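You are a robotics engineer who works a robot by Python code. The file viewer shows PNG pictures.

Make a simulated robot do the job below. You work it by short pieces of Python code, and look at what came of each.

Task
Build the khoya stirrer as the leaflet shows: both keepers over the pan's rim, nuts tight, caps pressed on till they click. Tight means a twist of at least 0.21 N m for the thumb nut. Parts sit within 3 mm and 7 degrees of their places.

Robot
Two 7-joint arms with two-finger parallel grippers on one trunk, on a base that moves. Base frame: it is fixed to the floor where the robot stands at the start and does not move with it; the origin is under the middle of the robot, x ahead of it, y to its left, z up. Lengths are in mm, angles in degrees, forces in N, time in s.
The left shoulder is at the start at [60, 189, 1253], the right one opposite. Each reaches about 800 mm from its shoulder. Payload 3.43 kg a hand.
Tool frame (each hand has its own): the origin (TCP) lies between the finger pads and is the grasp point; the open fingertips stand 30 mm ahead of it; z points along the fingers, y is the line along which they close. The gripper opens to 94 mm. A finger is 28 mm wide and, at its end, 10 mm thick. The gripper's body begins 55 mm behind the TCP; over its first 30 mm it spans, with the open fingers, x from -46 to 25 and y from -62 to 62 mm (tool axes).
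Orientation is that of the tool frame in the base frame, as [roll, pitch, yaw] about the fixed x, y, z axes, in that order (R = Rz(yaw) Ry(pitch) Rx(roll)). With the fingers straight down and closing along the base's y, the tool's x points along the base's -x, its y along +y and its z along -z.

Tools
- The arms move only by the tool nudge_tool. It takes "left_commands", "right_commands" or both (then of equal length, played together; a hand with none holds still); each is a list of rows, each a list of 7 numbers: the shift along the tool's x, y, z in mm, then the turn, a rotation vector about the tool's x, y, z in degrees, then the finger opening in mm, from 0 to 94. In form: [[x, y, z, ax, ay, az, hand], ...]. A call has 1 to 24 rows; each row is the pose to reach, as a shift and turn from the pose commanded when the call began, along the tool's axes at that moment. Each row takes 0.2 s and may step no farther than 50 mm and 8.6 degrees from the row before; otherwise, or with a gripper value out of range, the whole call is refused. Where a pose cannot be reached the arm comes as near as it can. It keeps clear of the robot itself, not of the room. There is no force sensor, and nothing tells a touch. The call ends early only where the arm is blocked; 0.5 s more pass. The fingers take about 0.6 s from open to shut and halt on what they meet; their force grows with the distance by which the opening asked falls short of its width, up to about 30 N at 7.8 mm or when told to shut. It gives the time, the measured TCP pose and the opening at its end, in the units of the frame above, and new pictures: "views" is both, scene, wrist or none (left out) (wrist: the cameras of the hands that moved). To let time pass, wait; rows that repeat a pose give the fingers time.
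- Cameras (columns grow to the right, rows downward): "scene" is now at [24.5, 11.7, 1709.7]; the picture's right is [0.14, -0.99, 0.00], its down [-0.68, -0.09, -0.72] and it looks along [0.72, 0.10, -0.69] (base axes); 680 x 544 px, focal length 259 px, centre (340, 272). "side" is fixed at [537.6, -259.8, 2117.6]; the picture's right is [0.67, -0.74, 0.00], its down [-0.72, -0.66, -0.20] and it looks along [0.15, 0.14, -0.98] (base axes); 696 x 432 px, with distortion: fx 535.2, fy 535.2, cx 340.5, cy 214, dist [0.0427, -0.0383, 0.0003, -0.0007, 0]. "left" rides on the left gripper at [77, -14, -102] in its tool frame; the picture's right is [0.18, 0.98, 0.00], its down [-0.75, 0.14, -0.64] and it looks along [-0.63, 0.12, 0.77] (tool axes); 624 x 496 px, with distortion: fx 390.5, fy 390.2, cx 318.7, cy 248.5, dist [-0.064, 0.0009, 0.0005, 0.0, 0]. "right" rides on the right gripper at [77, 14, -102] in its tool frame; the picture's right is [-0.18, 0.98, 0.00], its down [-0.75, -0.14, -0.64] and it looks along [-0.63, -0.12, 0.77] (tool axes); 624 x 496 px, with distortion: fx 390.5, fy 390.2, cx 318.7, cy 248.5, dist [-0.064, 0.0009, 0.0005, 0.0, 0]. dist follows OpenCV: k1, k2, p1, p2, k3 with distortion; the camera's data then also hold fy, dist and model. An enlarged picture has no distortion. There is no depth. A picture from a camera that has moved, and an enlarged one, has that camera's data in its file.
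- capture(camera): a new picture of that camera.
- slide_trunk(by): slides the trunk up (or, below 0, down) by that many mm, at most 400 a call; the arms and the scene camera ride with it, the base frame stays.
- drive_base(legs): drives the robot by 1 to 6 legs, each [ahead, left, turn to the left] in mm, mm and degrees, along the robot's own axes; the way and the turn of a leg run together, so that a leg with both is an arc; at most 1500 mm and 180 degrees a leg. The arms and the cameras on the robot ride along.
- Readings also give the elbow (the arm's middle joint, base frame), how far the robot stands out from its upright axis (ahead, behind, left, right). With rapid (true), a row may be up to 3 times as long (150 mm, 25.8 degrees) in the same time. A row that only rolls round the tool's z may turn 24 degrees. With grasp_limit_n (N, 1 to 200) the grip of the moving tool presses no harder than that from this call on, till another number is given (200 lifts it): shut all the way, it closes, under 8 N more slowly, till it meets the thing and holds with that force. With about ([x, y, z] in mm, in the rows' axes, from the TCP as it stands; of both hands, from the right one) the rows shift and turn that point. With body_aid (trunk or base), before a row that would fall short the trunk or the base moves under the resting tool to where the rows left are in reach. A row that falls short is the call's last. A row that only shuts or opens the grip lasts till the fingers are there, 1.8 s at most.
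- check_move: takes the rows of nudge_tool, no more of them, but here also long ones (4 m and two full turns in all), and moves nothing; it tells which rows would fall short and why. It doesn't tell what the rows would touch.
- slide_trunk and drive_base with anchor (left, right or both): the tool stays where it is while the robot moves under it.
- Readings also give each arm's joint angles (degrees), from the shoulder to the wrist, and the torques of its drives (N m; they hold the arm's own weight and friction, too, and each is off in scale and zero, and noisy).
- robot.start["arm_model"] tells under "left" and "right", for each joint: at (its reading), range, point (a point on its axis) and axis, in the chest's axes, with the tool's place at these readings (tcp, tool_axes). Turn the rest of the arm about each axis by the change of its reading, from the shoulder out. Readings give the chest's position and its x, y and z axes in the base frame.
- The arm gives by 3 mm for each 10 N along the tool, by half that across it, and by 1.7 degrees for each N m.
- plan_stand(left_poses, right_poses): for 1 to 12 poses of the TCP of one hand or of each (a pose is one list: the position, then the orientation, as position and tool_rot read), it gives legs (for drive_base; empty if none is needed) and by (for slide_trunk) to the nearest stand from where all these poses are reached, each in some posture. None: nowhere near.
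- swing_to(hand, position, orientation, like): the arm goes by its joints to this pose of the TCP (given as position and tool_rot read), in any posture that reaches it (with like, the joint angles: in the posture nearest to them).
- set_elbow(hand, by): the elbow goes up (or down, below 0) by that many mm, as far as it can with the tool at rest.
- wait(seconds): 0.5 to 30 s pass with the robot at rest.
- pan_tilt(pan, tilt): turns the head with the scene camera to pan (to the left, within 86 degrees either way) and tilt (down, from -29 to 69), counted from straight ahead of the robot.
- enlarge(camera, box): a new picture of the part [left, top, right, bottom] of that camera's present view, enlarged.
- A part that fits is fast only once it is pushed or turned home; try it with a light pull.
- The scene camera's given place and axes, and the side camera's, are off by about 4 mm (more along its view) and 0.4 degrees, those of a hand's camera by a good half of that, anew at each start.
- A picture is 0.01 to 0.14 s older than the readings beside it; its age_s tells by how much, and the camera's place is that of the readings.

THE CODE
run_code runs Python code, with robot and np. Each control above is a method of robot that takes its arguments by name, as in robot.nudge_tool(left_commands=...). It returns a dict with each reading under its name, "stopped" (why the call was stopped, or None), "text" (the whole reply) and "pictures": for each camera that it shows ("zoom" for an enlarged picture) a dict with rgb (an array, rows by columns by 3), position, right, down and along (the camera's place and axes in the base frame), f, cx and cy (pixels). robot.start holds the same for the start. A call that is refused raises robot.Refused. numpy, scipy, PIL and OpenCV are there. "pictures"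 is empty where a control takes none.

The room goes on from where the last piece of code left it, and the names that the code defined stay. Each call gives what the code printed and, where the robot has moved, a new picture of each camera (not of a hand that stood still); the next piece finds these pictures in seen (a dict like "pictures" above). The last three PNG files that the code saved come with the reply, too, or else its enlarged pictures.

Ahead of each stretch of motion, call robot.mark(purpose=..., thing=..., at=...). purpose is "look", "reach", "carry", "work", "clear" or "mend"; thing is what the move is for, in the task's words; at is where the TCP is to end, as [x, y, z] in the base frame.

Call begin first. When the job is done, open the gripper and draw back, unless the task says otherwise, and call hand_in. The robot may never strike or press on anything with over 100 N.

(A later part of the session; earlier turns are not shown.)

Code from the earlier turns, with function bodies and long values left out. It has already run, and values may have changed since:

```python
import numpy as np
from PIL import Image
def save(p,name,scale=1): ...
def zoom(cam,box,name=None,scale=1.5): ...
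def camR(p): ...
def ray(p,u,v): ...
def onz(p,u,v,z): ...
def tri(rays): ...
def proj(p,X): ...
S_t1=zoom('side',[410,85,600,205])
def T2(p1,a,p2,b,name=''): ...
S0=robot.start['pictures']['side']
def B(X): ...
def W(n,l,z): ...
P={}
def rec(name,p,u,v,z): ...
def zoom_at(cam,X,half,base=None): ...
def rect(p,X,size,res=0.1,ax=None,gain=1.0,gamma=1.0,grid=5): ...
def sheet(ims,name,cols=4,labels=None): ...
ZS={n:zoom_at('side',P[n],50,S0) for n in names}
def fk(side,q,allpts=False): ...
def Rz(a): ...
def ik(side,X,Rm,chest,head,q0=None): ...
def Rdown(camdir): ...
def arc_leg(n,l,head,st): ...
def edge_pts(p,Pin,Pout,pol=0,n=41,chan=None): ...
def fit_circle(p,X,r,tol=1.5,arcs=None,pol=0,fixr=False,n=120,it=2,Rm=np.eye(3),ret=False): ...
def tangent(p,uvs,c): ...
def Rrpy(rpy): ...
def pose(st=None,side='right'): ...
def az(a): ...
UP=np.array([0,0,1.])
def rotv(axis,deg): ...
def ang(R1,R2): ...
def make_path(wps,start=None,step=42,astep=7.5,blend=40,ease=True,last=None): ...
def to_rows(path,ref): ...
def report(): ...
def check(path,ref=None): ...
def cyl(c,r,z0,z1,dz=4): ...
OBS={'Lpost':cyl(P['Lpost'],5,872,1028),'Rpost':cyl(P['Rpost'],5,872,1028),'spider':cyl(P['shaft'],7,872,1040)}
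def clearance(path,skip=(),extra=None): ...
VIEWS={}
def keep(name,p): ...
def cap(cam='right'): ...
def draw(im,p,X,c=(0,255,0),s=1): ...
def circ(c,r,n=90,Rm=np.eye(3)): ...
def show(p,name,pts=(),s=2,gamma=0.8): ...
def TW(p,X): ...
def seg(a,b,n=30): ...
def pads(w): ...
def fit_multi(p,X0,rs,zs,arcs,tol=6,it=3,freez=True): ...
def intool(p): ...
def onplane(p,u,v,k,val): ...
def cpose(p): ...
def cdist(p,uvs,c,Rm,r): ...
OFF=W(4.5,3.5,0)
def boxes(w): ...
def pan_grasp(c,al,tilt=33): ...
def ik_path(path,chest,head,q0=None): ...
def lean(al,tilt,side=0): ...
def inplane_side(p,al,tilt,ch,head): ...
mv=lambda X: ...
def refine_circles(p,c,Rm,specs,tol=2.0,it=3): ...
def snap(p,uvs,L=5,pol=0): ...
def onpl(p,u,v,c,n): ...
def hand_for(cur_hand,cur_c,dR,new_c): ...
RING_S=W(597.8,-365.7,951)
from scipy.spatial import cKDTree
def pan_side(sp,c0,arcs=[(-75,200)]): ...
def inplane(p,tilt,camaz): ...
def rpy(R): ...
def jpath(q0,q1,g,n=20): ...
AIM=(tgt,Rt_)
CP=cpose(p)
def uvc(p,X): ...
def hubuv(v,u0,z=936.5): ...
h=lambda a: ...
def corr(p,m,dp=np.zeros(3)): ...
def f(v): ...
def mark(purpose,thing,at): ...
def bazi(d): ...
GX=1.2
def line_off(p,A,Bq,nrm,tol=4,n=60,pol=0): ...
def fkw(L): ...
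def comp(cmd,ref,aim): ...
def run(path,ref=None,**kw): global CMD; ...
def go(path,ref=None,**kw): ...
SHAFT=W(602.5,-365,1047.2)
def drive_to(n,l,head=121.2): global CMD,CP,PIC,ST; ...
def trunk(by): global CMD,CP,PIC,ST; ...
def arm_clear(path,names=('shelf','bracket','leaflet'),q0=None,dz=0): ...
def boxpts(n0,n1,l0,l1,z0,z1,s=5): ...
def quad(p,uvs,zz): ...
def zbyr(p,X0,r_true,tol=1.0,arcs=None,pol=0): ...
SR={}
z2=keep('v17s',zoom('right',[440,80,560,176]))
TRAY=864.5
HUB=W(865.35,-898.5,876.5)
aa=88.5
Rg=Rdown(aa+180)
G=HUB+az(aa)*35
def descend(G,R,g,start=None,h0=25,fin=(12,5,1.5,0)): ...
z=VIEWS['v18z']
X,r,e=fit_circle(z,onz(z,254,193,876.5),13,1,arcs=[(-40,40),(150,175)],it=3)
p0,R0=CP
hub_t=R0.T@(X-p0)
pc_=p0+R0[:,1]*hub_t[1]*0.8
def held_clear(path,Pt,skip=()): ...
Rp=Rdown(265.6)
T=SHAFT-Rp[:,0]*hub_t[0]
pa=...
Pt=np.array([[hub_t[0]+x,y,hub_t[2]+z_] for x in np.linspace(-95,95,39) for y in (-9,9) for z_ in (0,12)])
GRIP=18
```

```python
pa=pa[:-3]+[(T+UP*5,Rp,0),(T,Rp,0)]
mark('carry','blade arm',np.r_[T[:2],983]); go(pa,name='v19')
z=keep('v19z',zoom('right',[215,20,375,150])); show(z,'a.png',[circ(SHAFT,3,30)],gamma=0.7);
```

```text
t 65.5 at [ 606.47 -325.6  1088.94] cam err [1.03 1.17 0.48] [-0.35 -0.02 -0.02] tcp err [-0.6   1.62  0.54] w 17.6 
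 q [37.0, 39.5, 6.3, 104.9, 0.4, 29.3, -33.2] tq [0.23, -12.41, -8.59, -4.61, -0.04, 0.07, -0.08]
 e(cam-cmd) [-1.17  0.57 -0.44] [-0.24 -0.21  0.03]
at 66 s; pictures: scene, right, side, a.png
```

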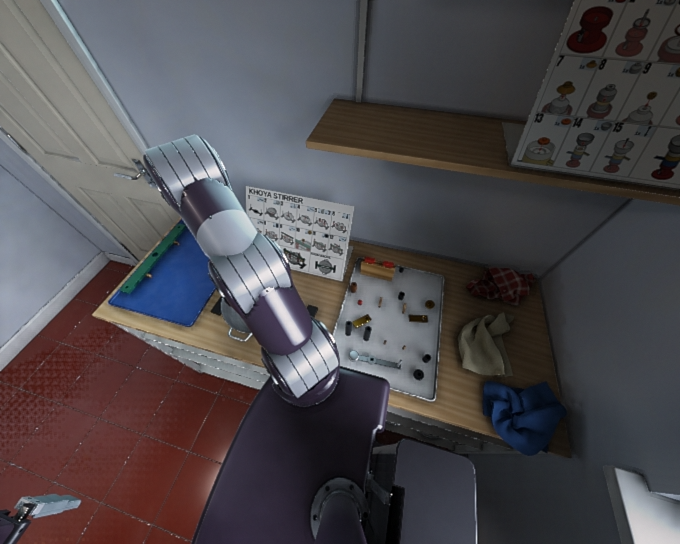

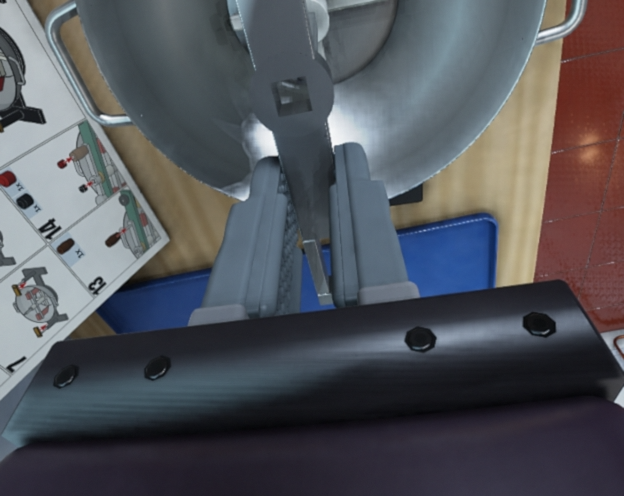

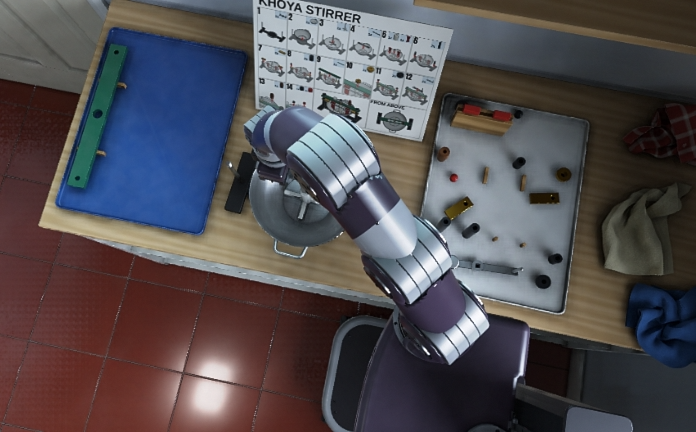

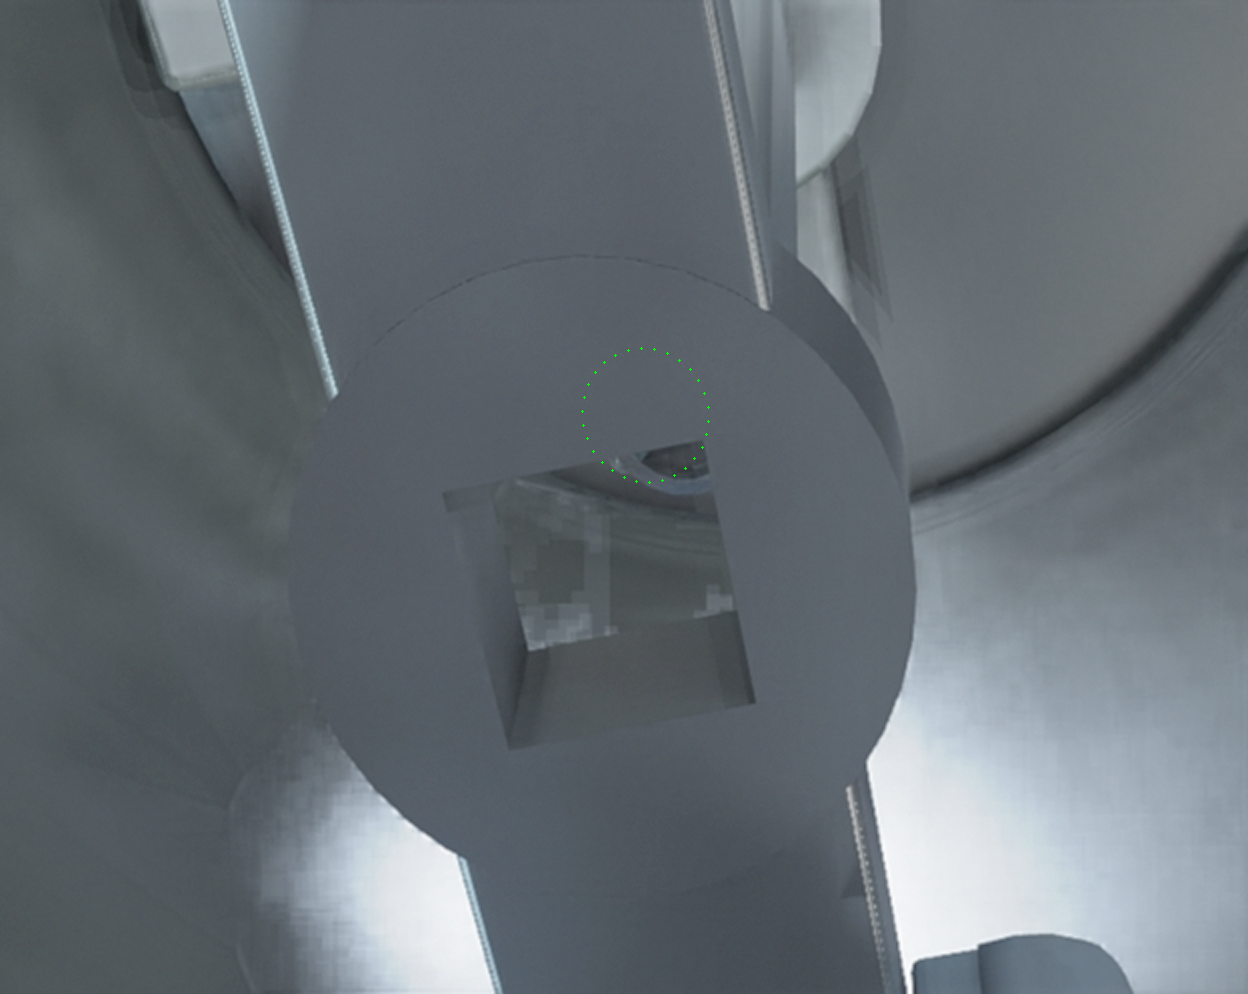

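```python
z=VIEWS['v19z']; f=intool(z)
Q=np.array([onplane(f,*h(uv),2,19.3) for uv in [(443,493),(704,439),(756,702),(511,750)]]); print('hole top',Q.mean(0),np.linalg.norm(Q-np.roll(Q,1,0),axis=1),'yaw',np.degrees(np.arctan2(*(Q[0]+Q[1]-Q[2]-Q[3])[[1,0]])))
for uv,k in [((528,650),3),((737,611),2)]:
    o,d=ray(f,*h(uv)); print('bottom',tri([(o,d),(Q[k],np.array([0,0,1.]))]))
def locate(p,arcs,c0=W(600.3,-365.6,955),r0=125.8):
    X,r,e=zbyr(p,c0,r0,3.0,arcs); return X,r,e
for v,arcs in [('v14',[(-60,40),(130,235)]),('v15',[(-30,50),(70,100),(120,215)]),('v19',[(0,60),(110,185)])]:
    X,r,e=locate(VIEWS[v],arcs); X2,r2,e2=fit_circle(VIEWS[v],W(600.3,-365.6,955),125.8,3,arcs=arcs,fixr=True,it=3); print(v,'pan',B(X),round(r,2),round(e,2),'fixed z',B(X2),round(e2,2))
z15=VIEWS['v15z']; show(z15,None); Image.fromarray(show(z15,None,[circ(SHAFT,4,30)],s=4)[1150:1600,850:1350]).save('b.png')
X,r,e=fit_circle(z,onz(z,342,206,1047.2),4.0,0.8,arcs=[(85,135)],fixr=True); print('tip',B(X),e)
zz=zoom('right',[280,55,330,105]); show(zz,'a.png',[circ(X,4,60),circ(X,3,60)],s=1);
s2=zoom_at('side',SHAFT-OFF,50,S0); Image.fromarray(rect(s2,SHAFT-OFF,60,0.125)).save('c.png')
```

```text
hole top [38.7  -0.29 19.3 ] [10.85 10.9  10.84 10.81] yaw -0.13169069723937324
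bottom (array([33.27, -5.76, 31.33]), [0.09, 0.09])
bottom (array([33.46,  4.63, 30.37]), [0.51, 0.51])
v14 pan [ 600.28 -365.66  955.14] 125.9 0.08 fixed z [ 600.2  -365.57  955.  ] 0.14
v15 pan [ 600.72 -364.22  950.84] 123.81 0.06 fixed z [ 600.04 -367.35  955.  ] 0.04
v19 pan [ 599.05 -367.26  954.43] 125.5 0.05 fixed z [ 597.94 -366.31  955.  ] 0.06
tip [ 600.02 -364.87 1047.2 ] 0.1406769732380666
at 66 s; pictures: b.png, a.png, c.png
```

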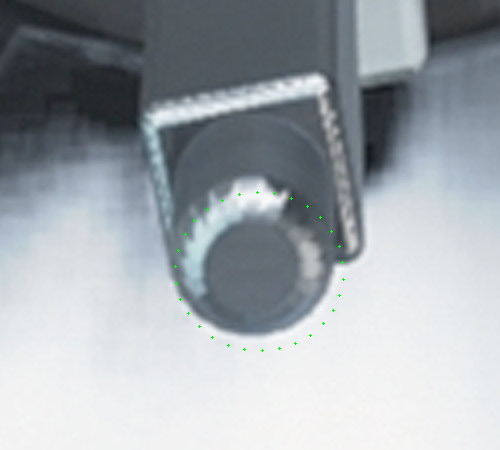

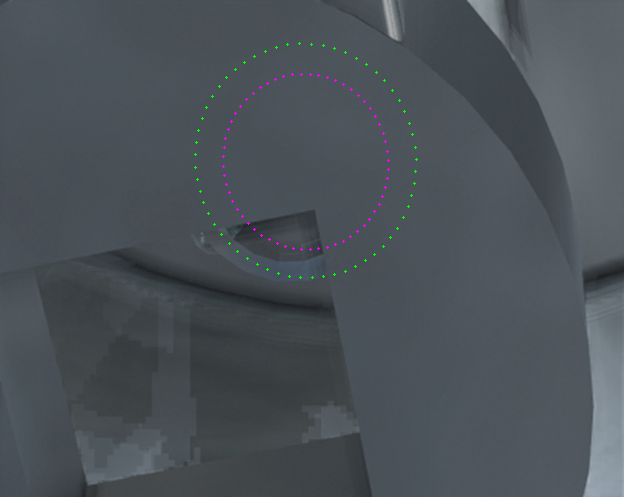

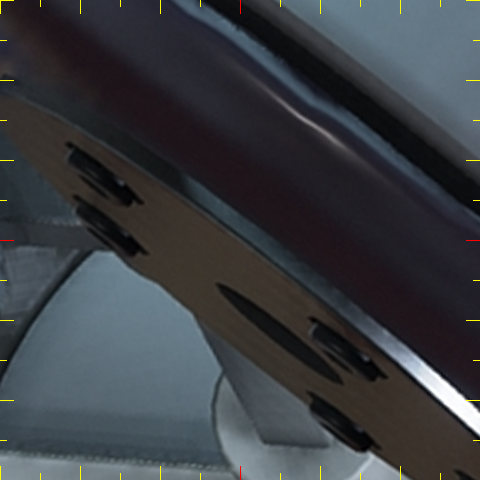

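```python
a,b=onz(z15,117,175,894),onz(z15,450,112,894); yaw_s=bazi(a-b); print('spider yaw',yaw_s,'hand',bazi(CP[1][:,0])+90)
hole_t=np.array([38.7,-0.29,31.3]); tip=W(600.2,-365.0,1047.2)
R1=Rdown(270+yaw_s); T=tip-R1@hole_t; print(B(T-CP[0]))
pa=[(T+UP*6,R1,0),(T+UP*2,R1,0),(T-UP*3,R1,0),(T-UP*6,R1,0)]
go(pa,name='v20',chk=False)
z=keep('v20z',zoom('right',[250,45,340,135])); show(z,'a.png',gamma=0.7);
```

```text
spider yaw -4.783108866038733 hand -4.379678462466771
[ -3.33  -0.81 -10.44]
t 66.7 at [ 603.42 -326.48 1071.64] cam err [ 0.28 -0.07 -0.86] [0.35 0.34 0.09] tcp err [-0.34  0.39 -1.9 ] w 17.6 
 q [36.3, 41.2, 7.6, 104.7, -1.0, 26.6, -30.7] tq [0.42, -12.0, -8.62, -4.55, -0.09, 0.07, -0.09]
 e(cam-cmd) [-0.96  0.56 -1.29] [0.11 0.13 0.12]
at 67 s; pictures: scene, right, side, a.png
```

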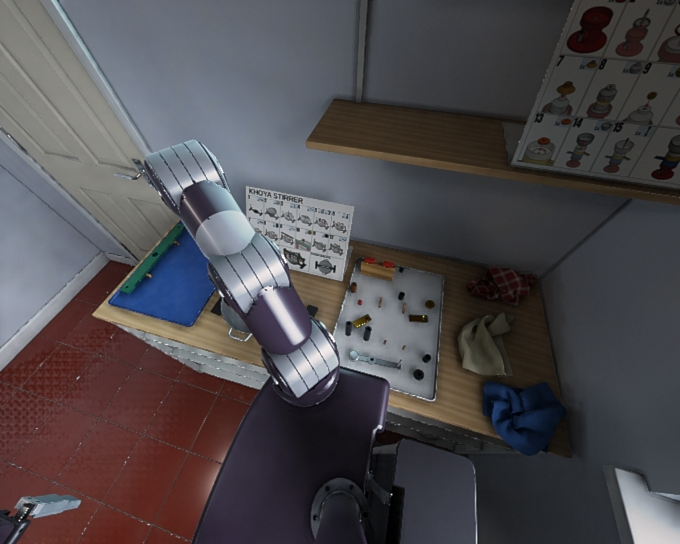

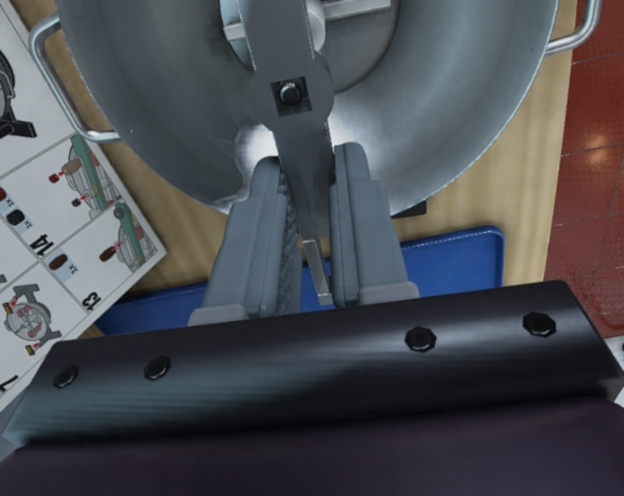

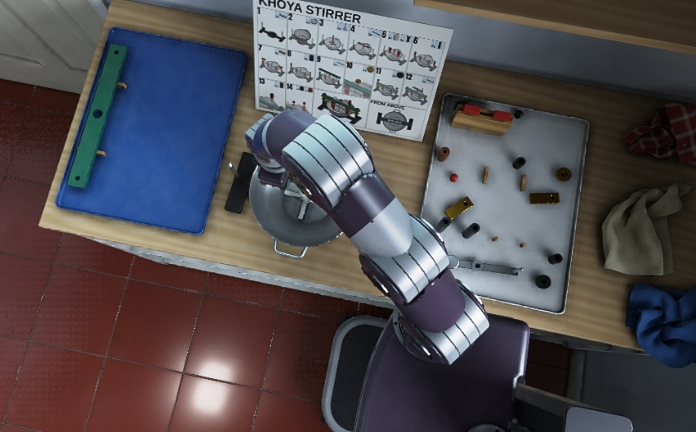

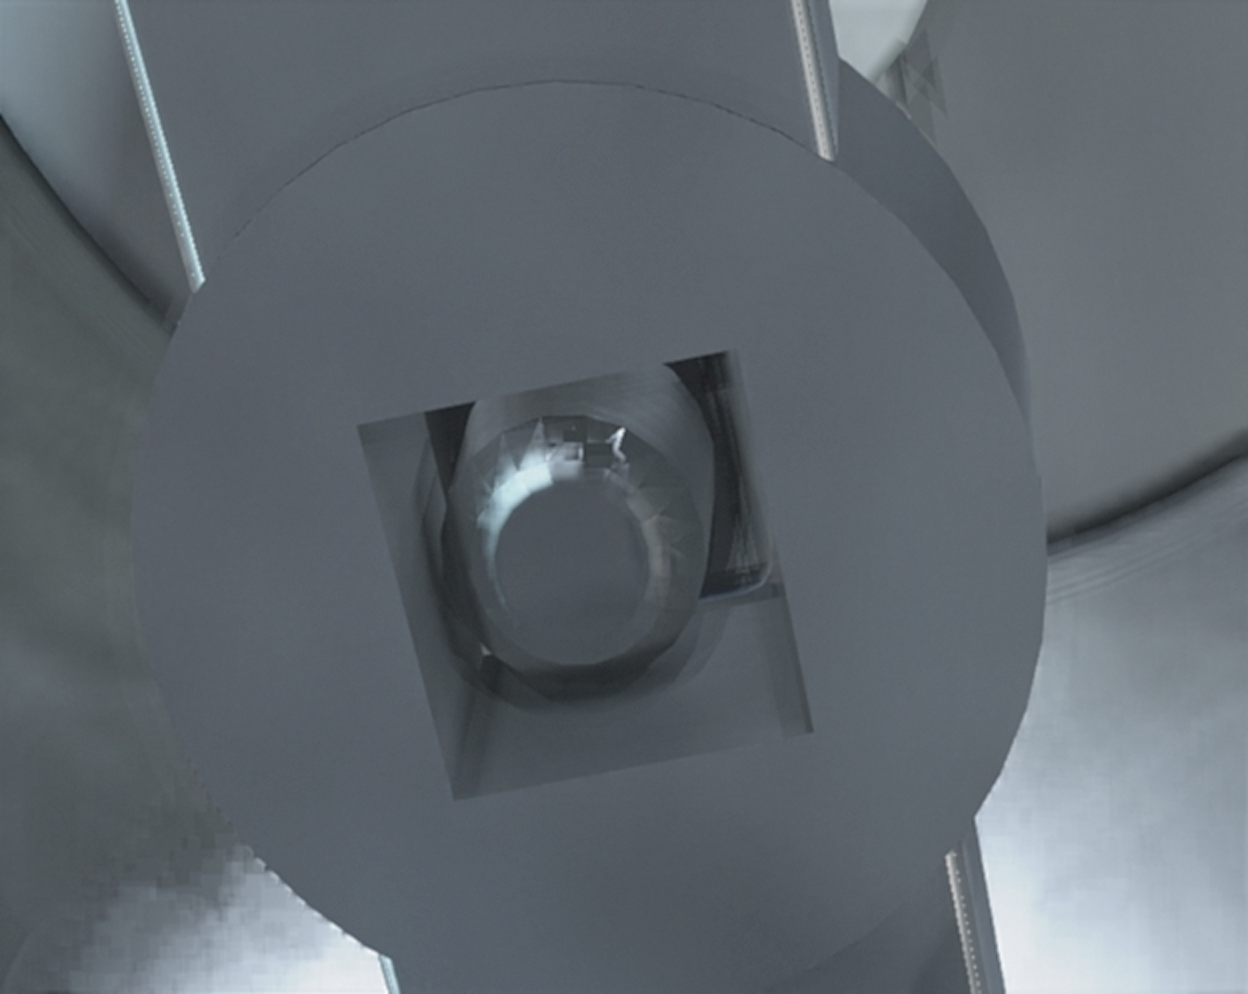

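```python
f=intool(VIEWS['v20z'])
Q=np.array([onplane(f,*h(uv),2,19.3) for uv in [(358,426),(736,349),(813,733),(454,800)]]); print('hole',Q.mean(0))
for zt in (23.5,24.4,25.3):
    print(zt,'tip',onplane(f,*h((573,561)),2,zt),'sq corner',onplane(f,*h((776,588)),2,zt+10.3),'edge',onplane(f,*h((702,600)),2,zt+10.3),onplane(f,*h((733,400)),2,zt+10.3))
print('hole walls x',Q[2:,0].mean(),'y',Q[1:3,1].mean(),Q[[0,3],1].mean())
```

```text
hole [38.68 -0.33 19.3 ]
23.5 tip [38.06 -1.24 23.5 ] sq corner [32.82  3.6  33.8 ] edge [32.88  1.18 33.8 ] [38.72  3.44 33.8 ]
24.4 tip [37.77 -1.36 24.4 ] sq corner [32.52  3.52 34.7 ] edge [32.59  1.09 34.7 ] [38.47  3.36 34.7 ]
25.3 tip [37.49 -1.48 25.3 ] sq corner [32.23  3.44 35.6 ] edge [32.3   0.99 35.6 ] [38.22  3.28 35.6 ]
hole walls x 33.249122413607125 y 5.09823102185928 -5.751457277483574
at 67 s; pictures: none, as the robot has not moved
```

```python
p0,R0=CP; p1=p0+R0@np.array([-0.9,-1.1,0])
pa=[(p1,R0,0),(p1-UP*1.5,R0,0),(p1-UP*4,R0,0),(p1-UP*8,R0,0)]
go(pa,name='v21',chk=False)
z=keep('v21z',zoom('right',[250,45,340,135])); show(z,'a.png',gamma=0.7,s=1);
```

```text
t 67.9 at [ 604.12 -324.1  1064.91] cam err [-0.47  1.58  1.26] [-0.11  0.08  0.06] tcp err [-1.35  1.73 -0.34] w 17.6 
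 q [36.2, 42.3, 7.8, 103.8, -1.1, 26.0, -30.6] tq [0.05, -12.95, -8.52, -3.93, -0.01, -0.02, -0.07]
 e(cam-cmd) [-1.41  2.12 -0.03] [-0.01  0.21  0.19]
at 68 s; pictures: scene, right, side, a.png
```

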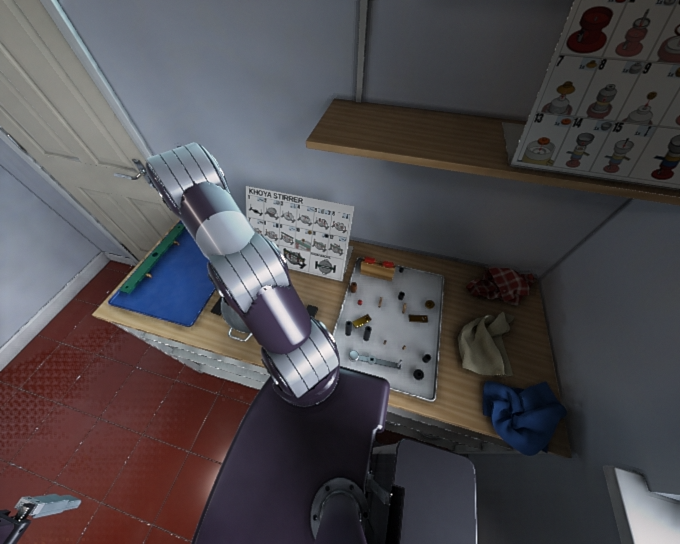

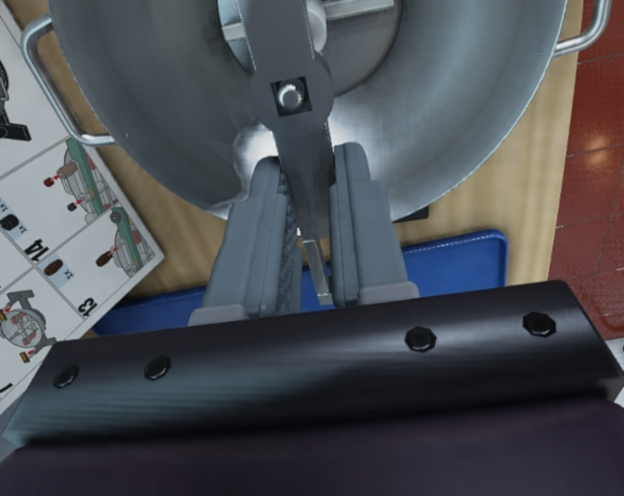

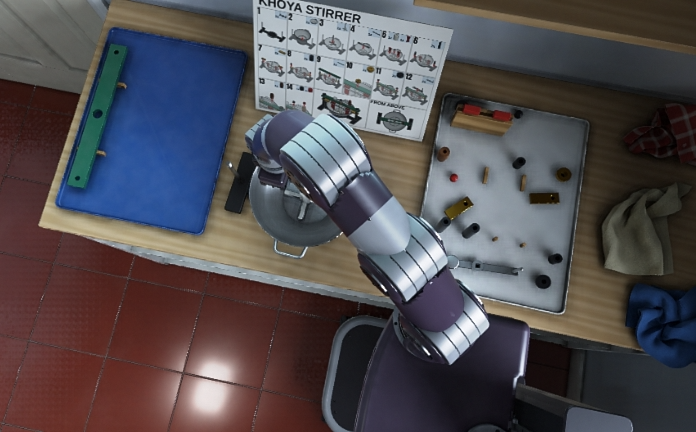

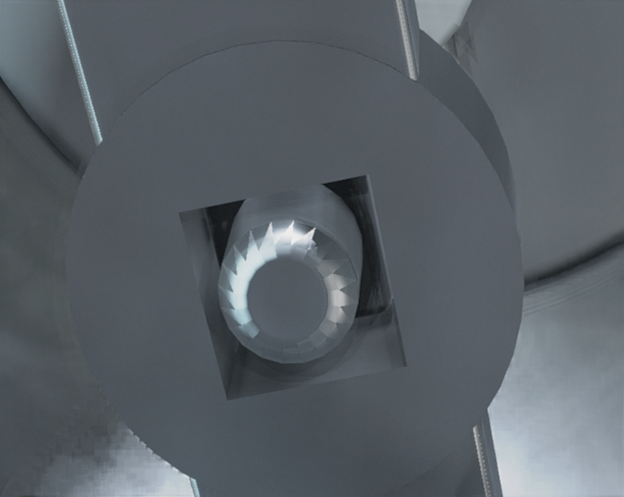

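```python
p0,R0=CP; zend=983.5; d=p0[2]-zend
pa=[(p0-UP*x,R0,0) for x in (8,22,40,58,d-12,d-5,d-1.5,d)]
go(pa,name='v22')
z=keep('v22z',zoom('right',[180,0,420,192])); show(z,'a.png',gamma=0.7,s=1);
X,r,e=locate(PIC,[(20,60),(115,150)]); print(B(X),r,e)
```

```text
t 69.6 at [ 603.62 -324.95  981.1 ] cam err [-0.5  -0.85 -2.4 ] [ 0.05 -0.13 -0.12] tcp err [-1.48  0.51 -2.9 ] w 17.6 
 q [36.2, 53.4, 11.6, 97.4, -1.5, 17.5, -30.1] tq [0.37, -13.78, -8.05, -2.66, -0.06, 0.07, -0.08]
 e(cam-cmd) [-1.94  0.97 -2.43] [0.04 0.08 0.07]
[ 599.43 -368.15  954.95] 125.75187172531946 0.04987829723762616
at 70 s; pictures: scene, right, side, a.png
```

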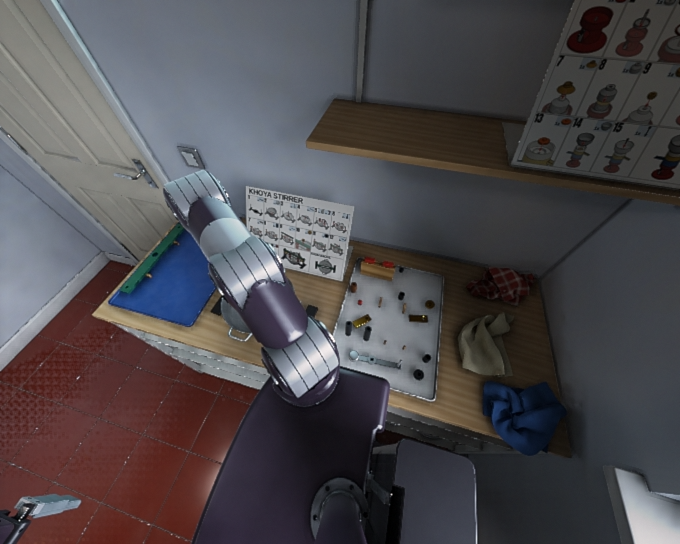

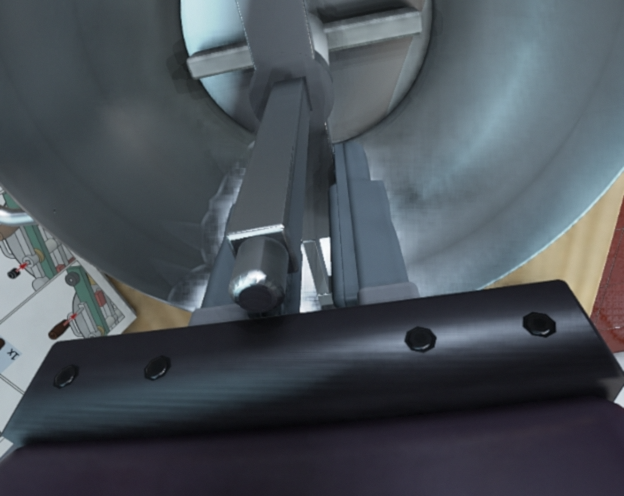

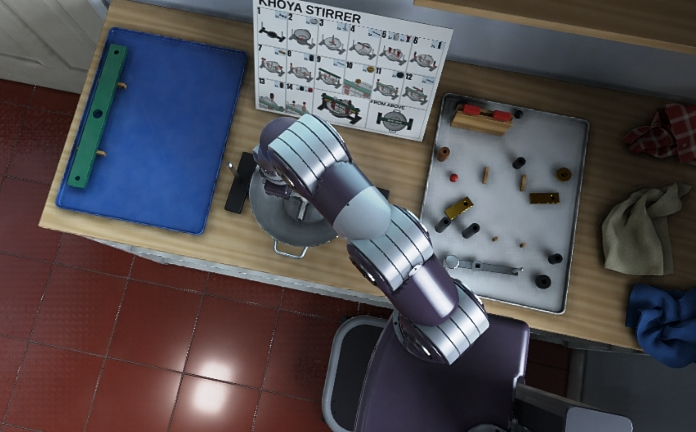

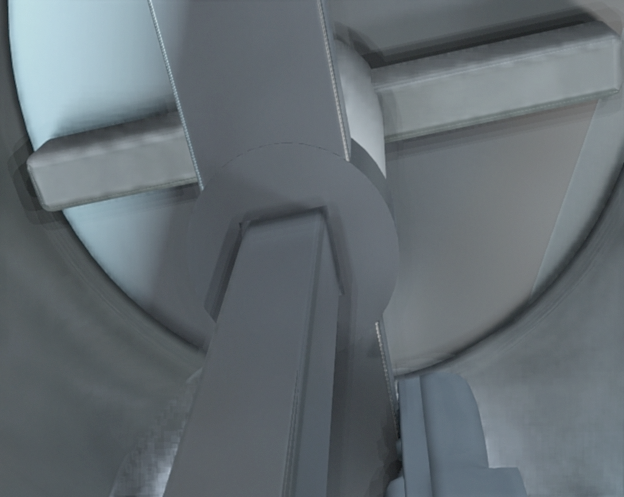

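```python
f=intool(PIC); o,d=ray(f,256,296); Y,e=tri([(o,d),(np.array([38.7,-0.3,0]),np.array([0,0,1.]))]); print('tip in tool',Y,e,'z',CP[0][2]-Y[2])
SHAFT=W(601,-365,1046); OBS['shaft']=cyl(SHAFT,7,950,1046)
OBS['arm']=np.array([np.r_[(SHAFT+az(85.3)*a+az(-4.7)*b)[:2],zz] for a in range(-95,96,5) for b in (-9,0,9) for zz in (951,963)])
def side2hand(X):
    b=B(X); return W(b[0]+3,b[1]+np.interp(b[1],[-900,-200],[-1.5,2.5]),b[2]-4)
WH=side2hand(SR['white']); print(B(WH))
p0,R0=AIM; Rw=Rdown(275); HOV=np.r_[WH[:2],WH[2]+62]
rel=[(p0,R0,30),(p0+UP*12,R0,34),(p0+UP*40,R0,36)]
pa=make_path([(p0+W(-15,0,95),R0,40),(W(500,-450,1085),Rw,44),(np.r_[WH[:2],1040]+W(0,25,0),Rw,46),(HOV+UP*12,Rw,46)],start=rel[-1],blend=25)+[(HOV+UP*4,Rw,46),(HOV,Rw,46)]
GRIP_=GRIP; GRIP=30; clearance(rel+pa,skip=('arm',)); GRIP=GRIP_; arm_clear(rel+pa)
mark('clear','blade arm',rel[-1][0]); run(rel,ref=AIM,views='none',quiet=True)
mark('reach','white spacer',np.r_[WH[:2],WH[2]+16]); go(pa,ref=AIM,name='v23')
z=keep('v23z',zoom('right',[230,40,410,184])); show(z,'a.png',[circ(WH,13)],gamma=0.9,s=1);
```

```text
tip in tool [ 38.79  -0.51 -63.77] [0.23, 0.23] z 1044.8656510801118
[ 487.58 -665.15  891.  ]
{'shaft': (2.4, 'f2', 5), 'white': (29.3, 'f2', 17)}
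arm {'shelf': (119, 17), 'bracket': (174, 17), 'leaflet': (237, 0)} ik err 0.0 q end [  99.   39.   50.  128.    0.  -37. -104.] j6 -37.0 25.0 j7 -104.0 -30.0
t 74.8 at [ 489.33 -667.25  951.23] cam err [ 1.74 -2.1  -1.77] [-0.11 -0.05 -0.34] tcp err [ 0.7  -3.04 -2.9 ] w 46.2 
 q [99.3, 20.9, 70.1, 115.2, -0.2, -26.2, -104.6] tq [0.05, -6.29, -4.18, 2.22, -0.05, -0.03, -0.04]
 e(cam-cmd) [-0.83 -0.01 -0.5 ] [-0.15  0.16 -0.16]
at 75 s; pictures: scene, right, side, a.png
```

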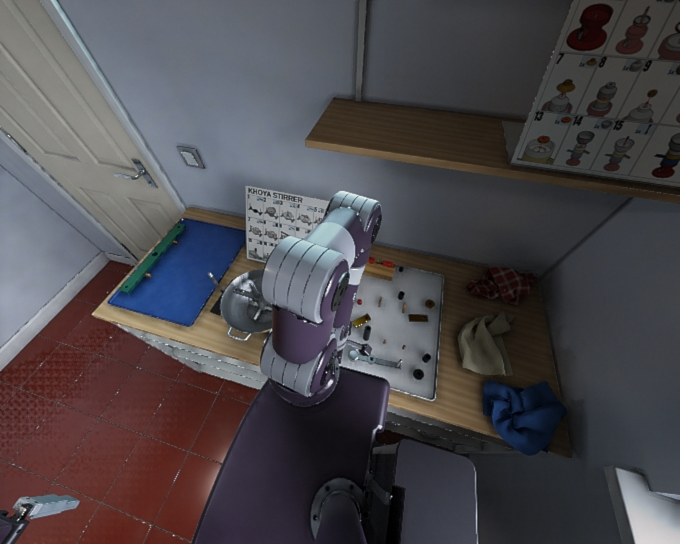

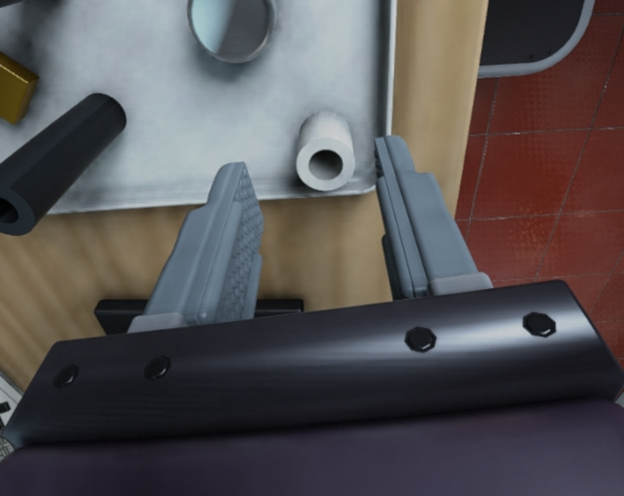

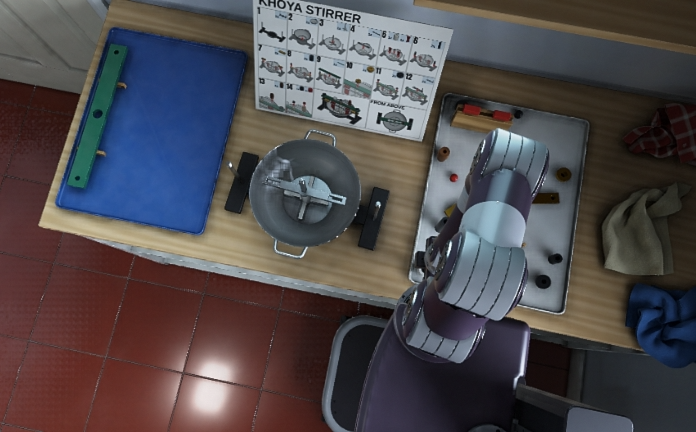

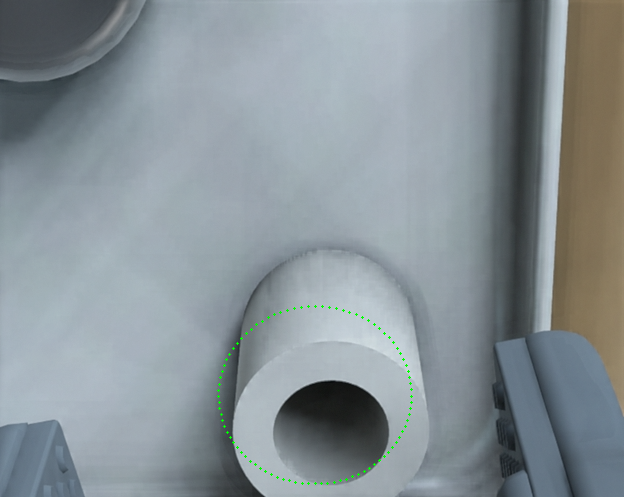

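```python
sA=zoom('side',[255,160,360,230]); save(sA,'a.png',1.5)
X,r,e=fit_circle(sA,W(597.8,-365.7,963),13,2.5,arcs=[(-40,40),(140,220)],it=3); print('arm hub (side)',B(X),r,e)
sp=zoom('side',[215,125,405,265]); pan_side(sp,RING_S,arcs=[(-180,180)])
z=keep('v23z',zoom('right',[270,95,390,200]))
X0=onz(VIEWS['v23'],326,164,891); Xw,r,e=zbyr(z,X0,7.6,1.0); print('bore',B(Xw),r,e); Xo,r,e=zbyr(z,Xw,13.0,1.0,arcs=[(10,170)]); print('outer',B(Xo),r,e)
Xb,r,e=fit_circle(z,np.r_[Xw[:2],TRAY],13,1.5,arcs=[(215,325)],fixr=True,it=3); print('foot',B(Xb),e)
show(z,'b.png',[circ(Xw,13),circ(Xw,7.6),circ(np.r_[Xw[:2],TRAY],13)],s=1);
```

```text
arm hub (side) [ 598.62 -364.54  963.  ] 12.970461930014089 0.045079104457006025
rim [ 596.99 -365.17  951.82] 0.0 floor-rim [ -0.56  -1.27 -75.  ] 59.38 -> tilt [-0.43 -0.97]
bore [ 485.66 -663.54  898.18] 7.953043185411272 0.009258358106457365
outer [ 485.72 -663.05  897.21] 12.918489491055347 0.009050344955679357
foot [ 485.77 -662.45  864.5 ] 0.0187390184067473
at 75 s; pictures: a.png, b.png
```

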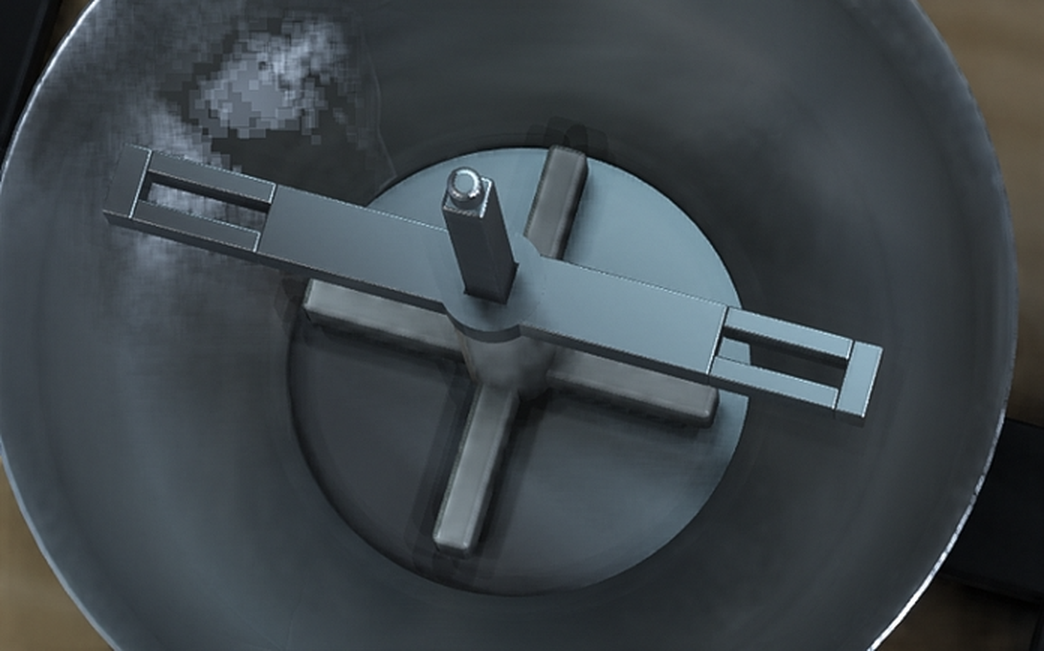

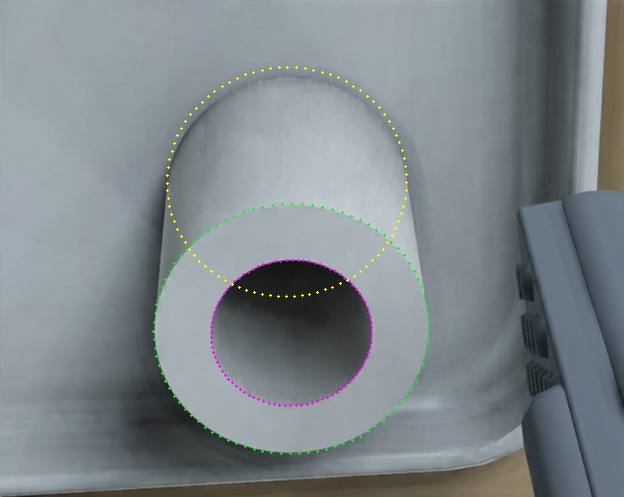

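```python
def clearance(path,skip=(),wmin=0,start=None,quiet=False):
    best={}; pts=[]; prev=(*CP,max(GRIP,wmin)) if start is None else start
    for p,R,g in path:
        g=max(g,wmin)
        for t in (0.25,0.5,0.75,1): pts.append((prev[0]+(p-prev[0])*t,R if t>=.5 else prev[1],prev[2]+(g-prev[2])*t))
        prev=(p,R,g)
    Pm=np.array([x[0] for x in pts])
    for name,Q in OBS.items():
        if name in skip: continue
        near=cKDTree(Q).query(Pm)[0]
        for i,(p,R,g) in enumerate(pts):
            if near[i]>280: continue
            q=(Q-p)@R
            for bn,(lo,hi) in boxes(g).items():
                d=np.linalg.norm(np.maximum(np.maximum(np.array(lo)-q,q-np.array(hi)),0),axis=1).min()
                if name not in best or d<best[name][0]: best[name]=(round(float(d),1),bn,i//4)
    if not quiet: print('hand',{k:v for k,v in best.items() if v[0]<30})
    return min([v[0] for v in best.values()]+[99])
def held_clear(path,Pt,skip=()):
    dense=[]; prev=path[0][0]
    for p_,R,g in path:
        dense+=[(prev+(p_-prev)*t,R) for t in (.25,.5,.75,1)]; prev=p_
    out={}
    for k in OBS:
        if k in skip: continue
        t=cKDTree(OBS[k]); d=[t.query(p_+Pt@R.T)[0].min() for p_,R in dense]
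        if min(d)<30: out[k]=(round(float(min(d)),1),int(np.argmin(d))//4)
    print('held',out); return min([v[0] for v in out.values()]+[99])
def cylt(r,z0,z1,x=GX): return cyl(np.array([x,0,0]),r,z0,z1)
def settle(T,R,g,hs=(5,0)): return [(T+UP*d,R,g) for d in hs]
WH=W(485.7,-662.8,896.5); Rg=CP[1]; Rg=Rdown(275); G=WH+UP*15.5-Rg[:,0]*GX
pick=descend(G,Rg,38,h0=20,fin=(8,2,0)); del OBS['white']
Rp=Rdown(265.3); T=SHAFT-Rp[:,0]*GX; T[2]=1045+30+47.5
carry=[(G,Rg,0),(G+UP*6,Rg,0)]; carry+=make_path([(G+UP*90,Rg,0),(W(495,-600,1100),Rp,0),(T+W(-25,-45,22),Rp,0),(T+UP*13,Rp,0)],start=carry[-1],blend=25)+settle(T,Rp,0)
assert clearance(pick+carry,wmin=26)>10 and held_clear(carry,cylt(13,15,47.5))>10; arm_clear(pick+carry)
mark('reach','white spacer',G); run(pick,ref=CP,views='none',quiet=True)
mark('carry','white spacer',np.r_[T[:2],1010]); go(carry,ref=AIM,name='v24')
z=keep('v24z',zoom('right',[210,20,430,260])); show(z,'a.png',[circ(np.r_[SHAFT[:2],1045],3,30),circ(np.r_[SHAFT[:2],962],13)],gamma=0.8);
```

```text
hand {}
held {'shaft': (29.6, 16)}
arm {'shelf': (156, 1), 'bracket': (202, 2), 'leaflet': (302, 20)} ik err 0.0 q end [ 40.  20.  26. 101.  -0.  33. -35.] j6 -29.0 35.0 j7 -102.0 -35.0
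t 80.5 at [ 599.84 -365.37 1122.97] cam err [-1.26 -1.56  0.47] [ 0.27 -0.22  0.06] tcp err [-3.16 -0.54 -0.4 ] w 24.7 
 q [39.6, 21.0, 22.9, 104.0, -0.2, 31.6, -34.8] tq [-0.06, -10.06, -8.47, -4.97, -0.06, 0.0, -0.05]
 e(cam-cmd) [-2.52 -0.74 -1.2 ] [ 0.15 -0.04 -0.1 ]
at 81 s; pictures: scene, right, side, a.png
```

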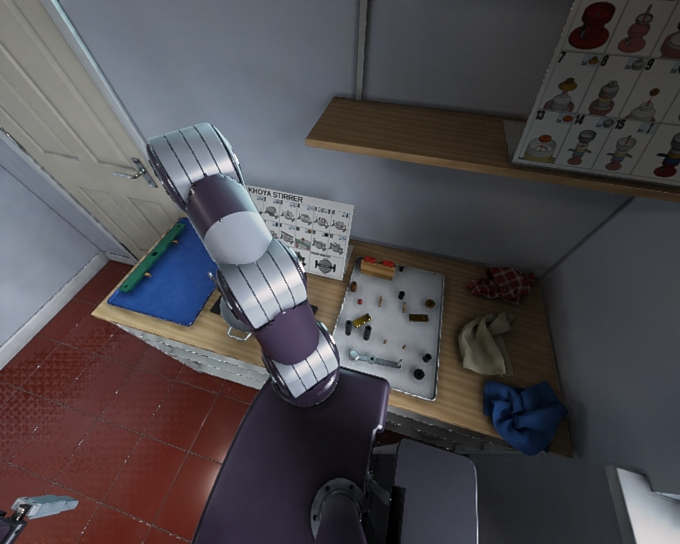

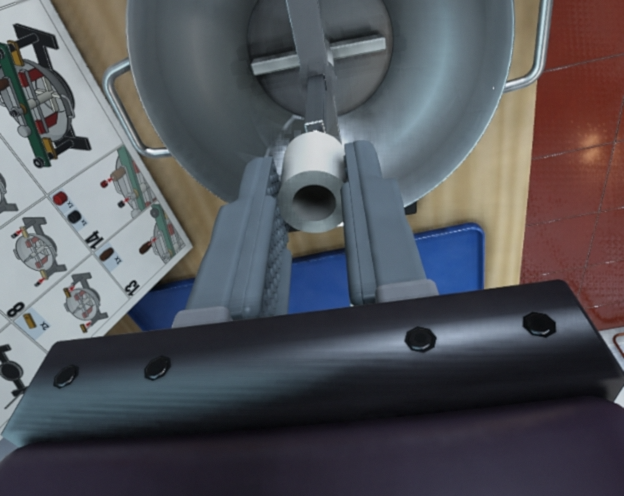

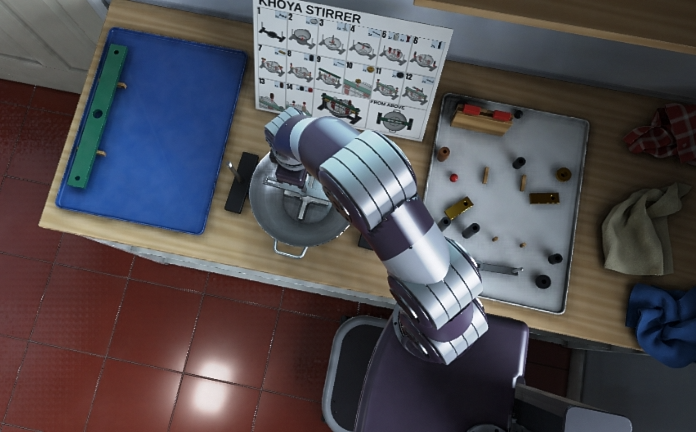

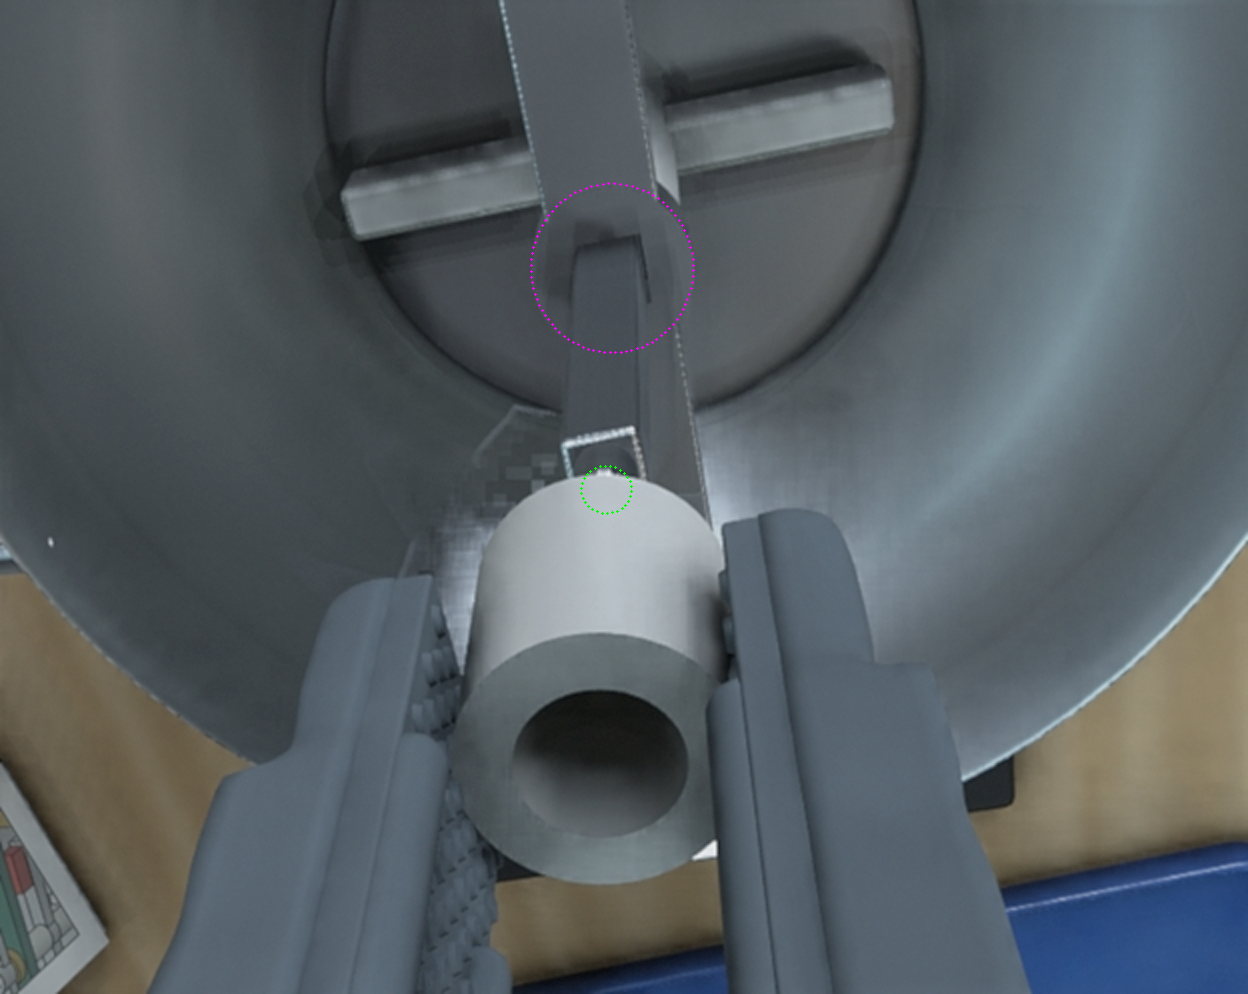

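```python
def held_cyl(z,ro,ri,zt,Lg,arcs_top=None,camaz=None,tol=2.5,bore=True):
    """top and bottom centre (world) of an upright tube in the hand; zt = guess of the top in tool z"""
    c,R=cpose(z); ca=bazi(R[:,0]); X0=c+R@np.array([GX,0,zt])
    Xt,r,e=zbyr(z,X0,ri,tol); Xt,r,e=zbyr(z,Xt,ri,0.6)
    Xo,r2,e2=zbyr(z,Xt,ro,0.6,arcs=[(ca-50,ca+40),(ca+140,ca+230)])
    Xb,r3,e3=fit_circle(z,Xo-UP*Lg,ro,1.2,arcs=[(ca-65,ca+65)],fixr=True,it=3)
    print('top(bore)',R.T@(Xt-c),round(e,3),'top(outer)',R.T@(Xo-c),round(e2,3),'bottom',R.T@(Xb-c),round(e3,3)); return Xo,Xb
z=keep('v24y',zoom('right',[265,105,365,235]))
Xo,Xb=held_cyl(z,13,7.65,15.5,32)
zq=keep('v24q',zoom('right',[280,60,360,140])); show(zq,'a.png',gamma=0.7)
z0=VIEWS['v24z']
for zz,uvs in [(1034.7,[(564,442),(634,427)]),(962,[(577,247),(640,235)])]:
    a,b=[onz(z0,*h(uv),zz) for uv in uvs]; print(B((a+b)/2+az(85.3)*(5 if zz>1000 else 5.3)),np.linalg.norm(a-b))
print('white bottom',B(Xb))
```

```text
top(bore) [ 3.35 -0.11 12.68] 0.007 top(outer) [ 3.08 -0.16 13.1 ] 0.01 bottom [ 2.83 -0.15 45.1 ] 0.012
[ 601.71 -362.76 1034.7 ] 8.90310553081712
[ 600.8  -364.18  962.  ] 10.15974766644078
white bottom [ 599.99 -368.05 1077.86]
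at 81 s; pictures: a.png
```

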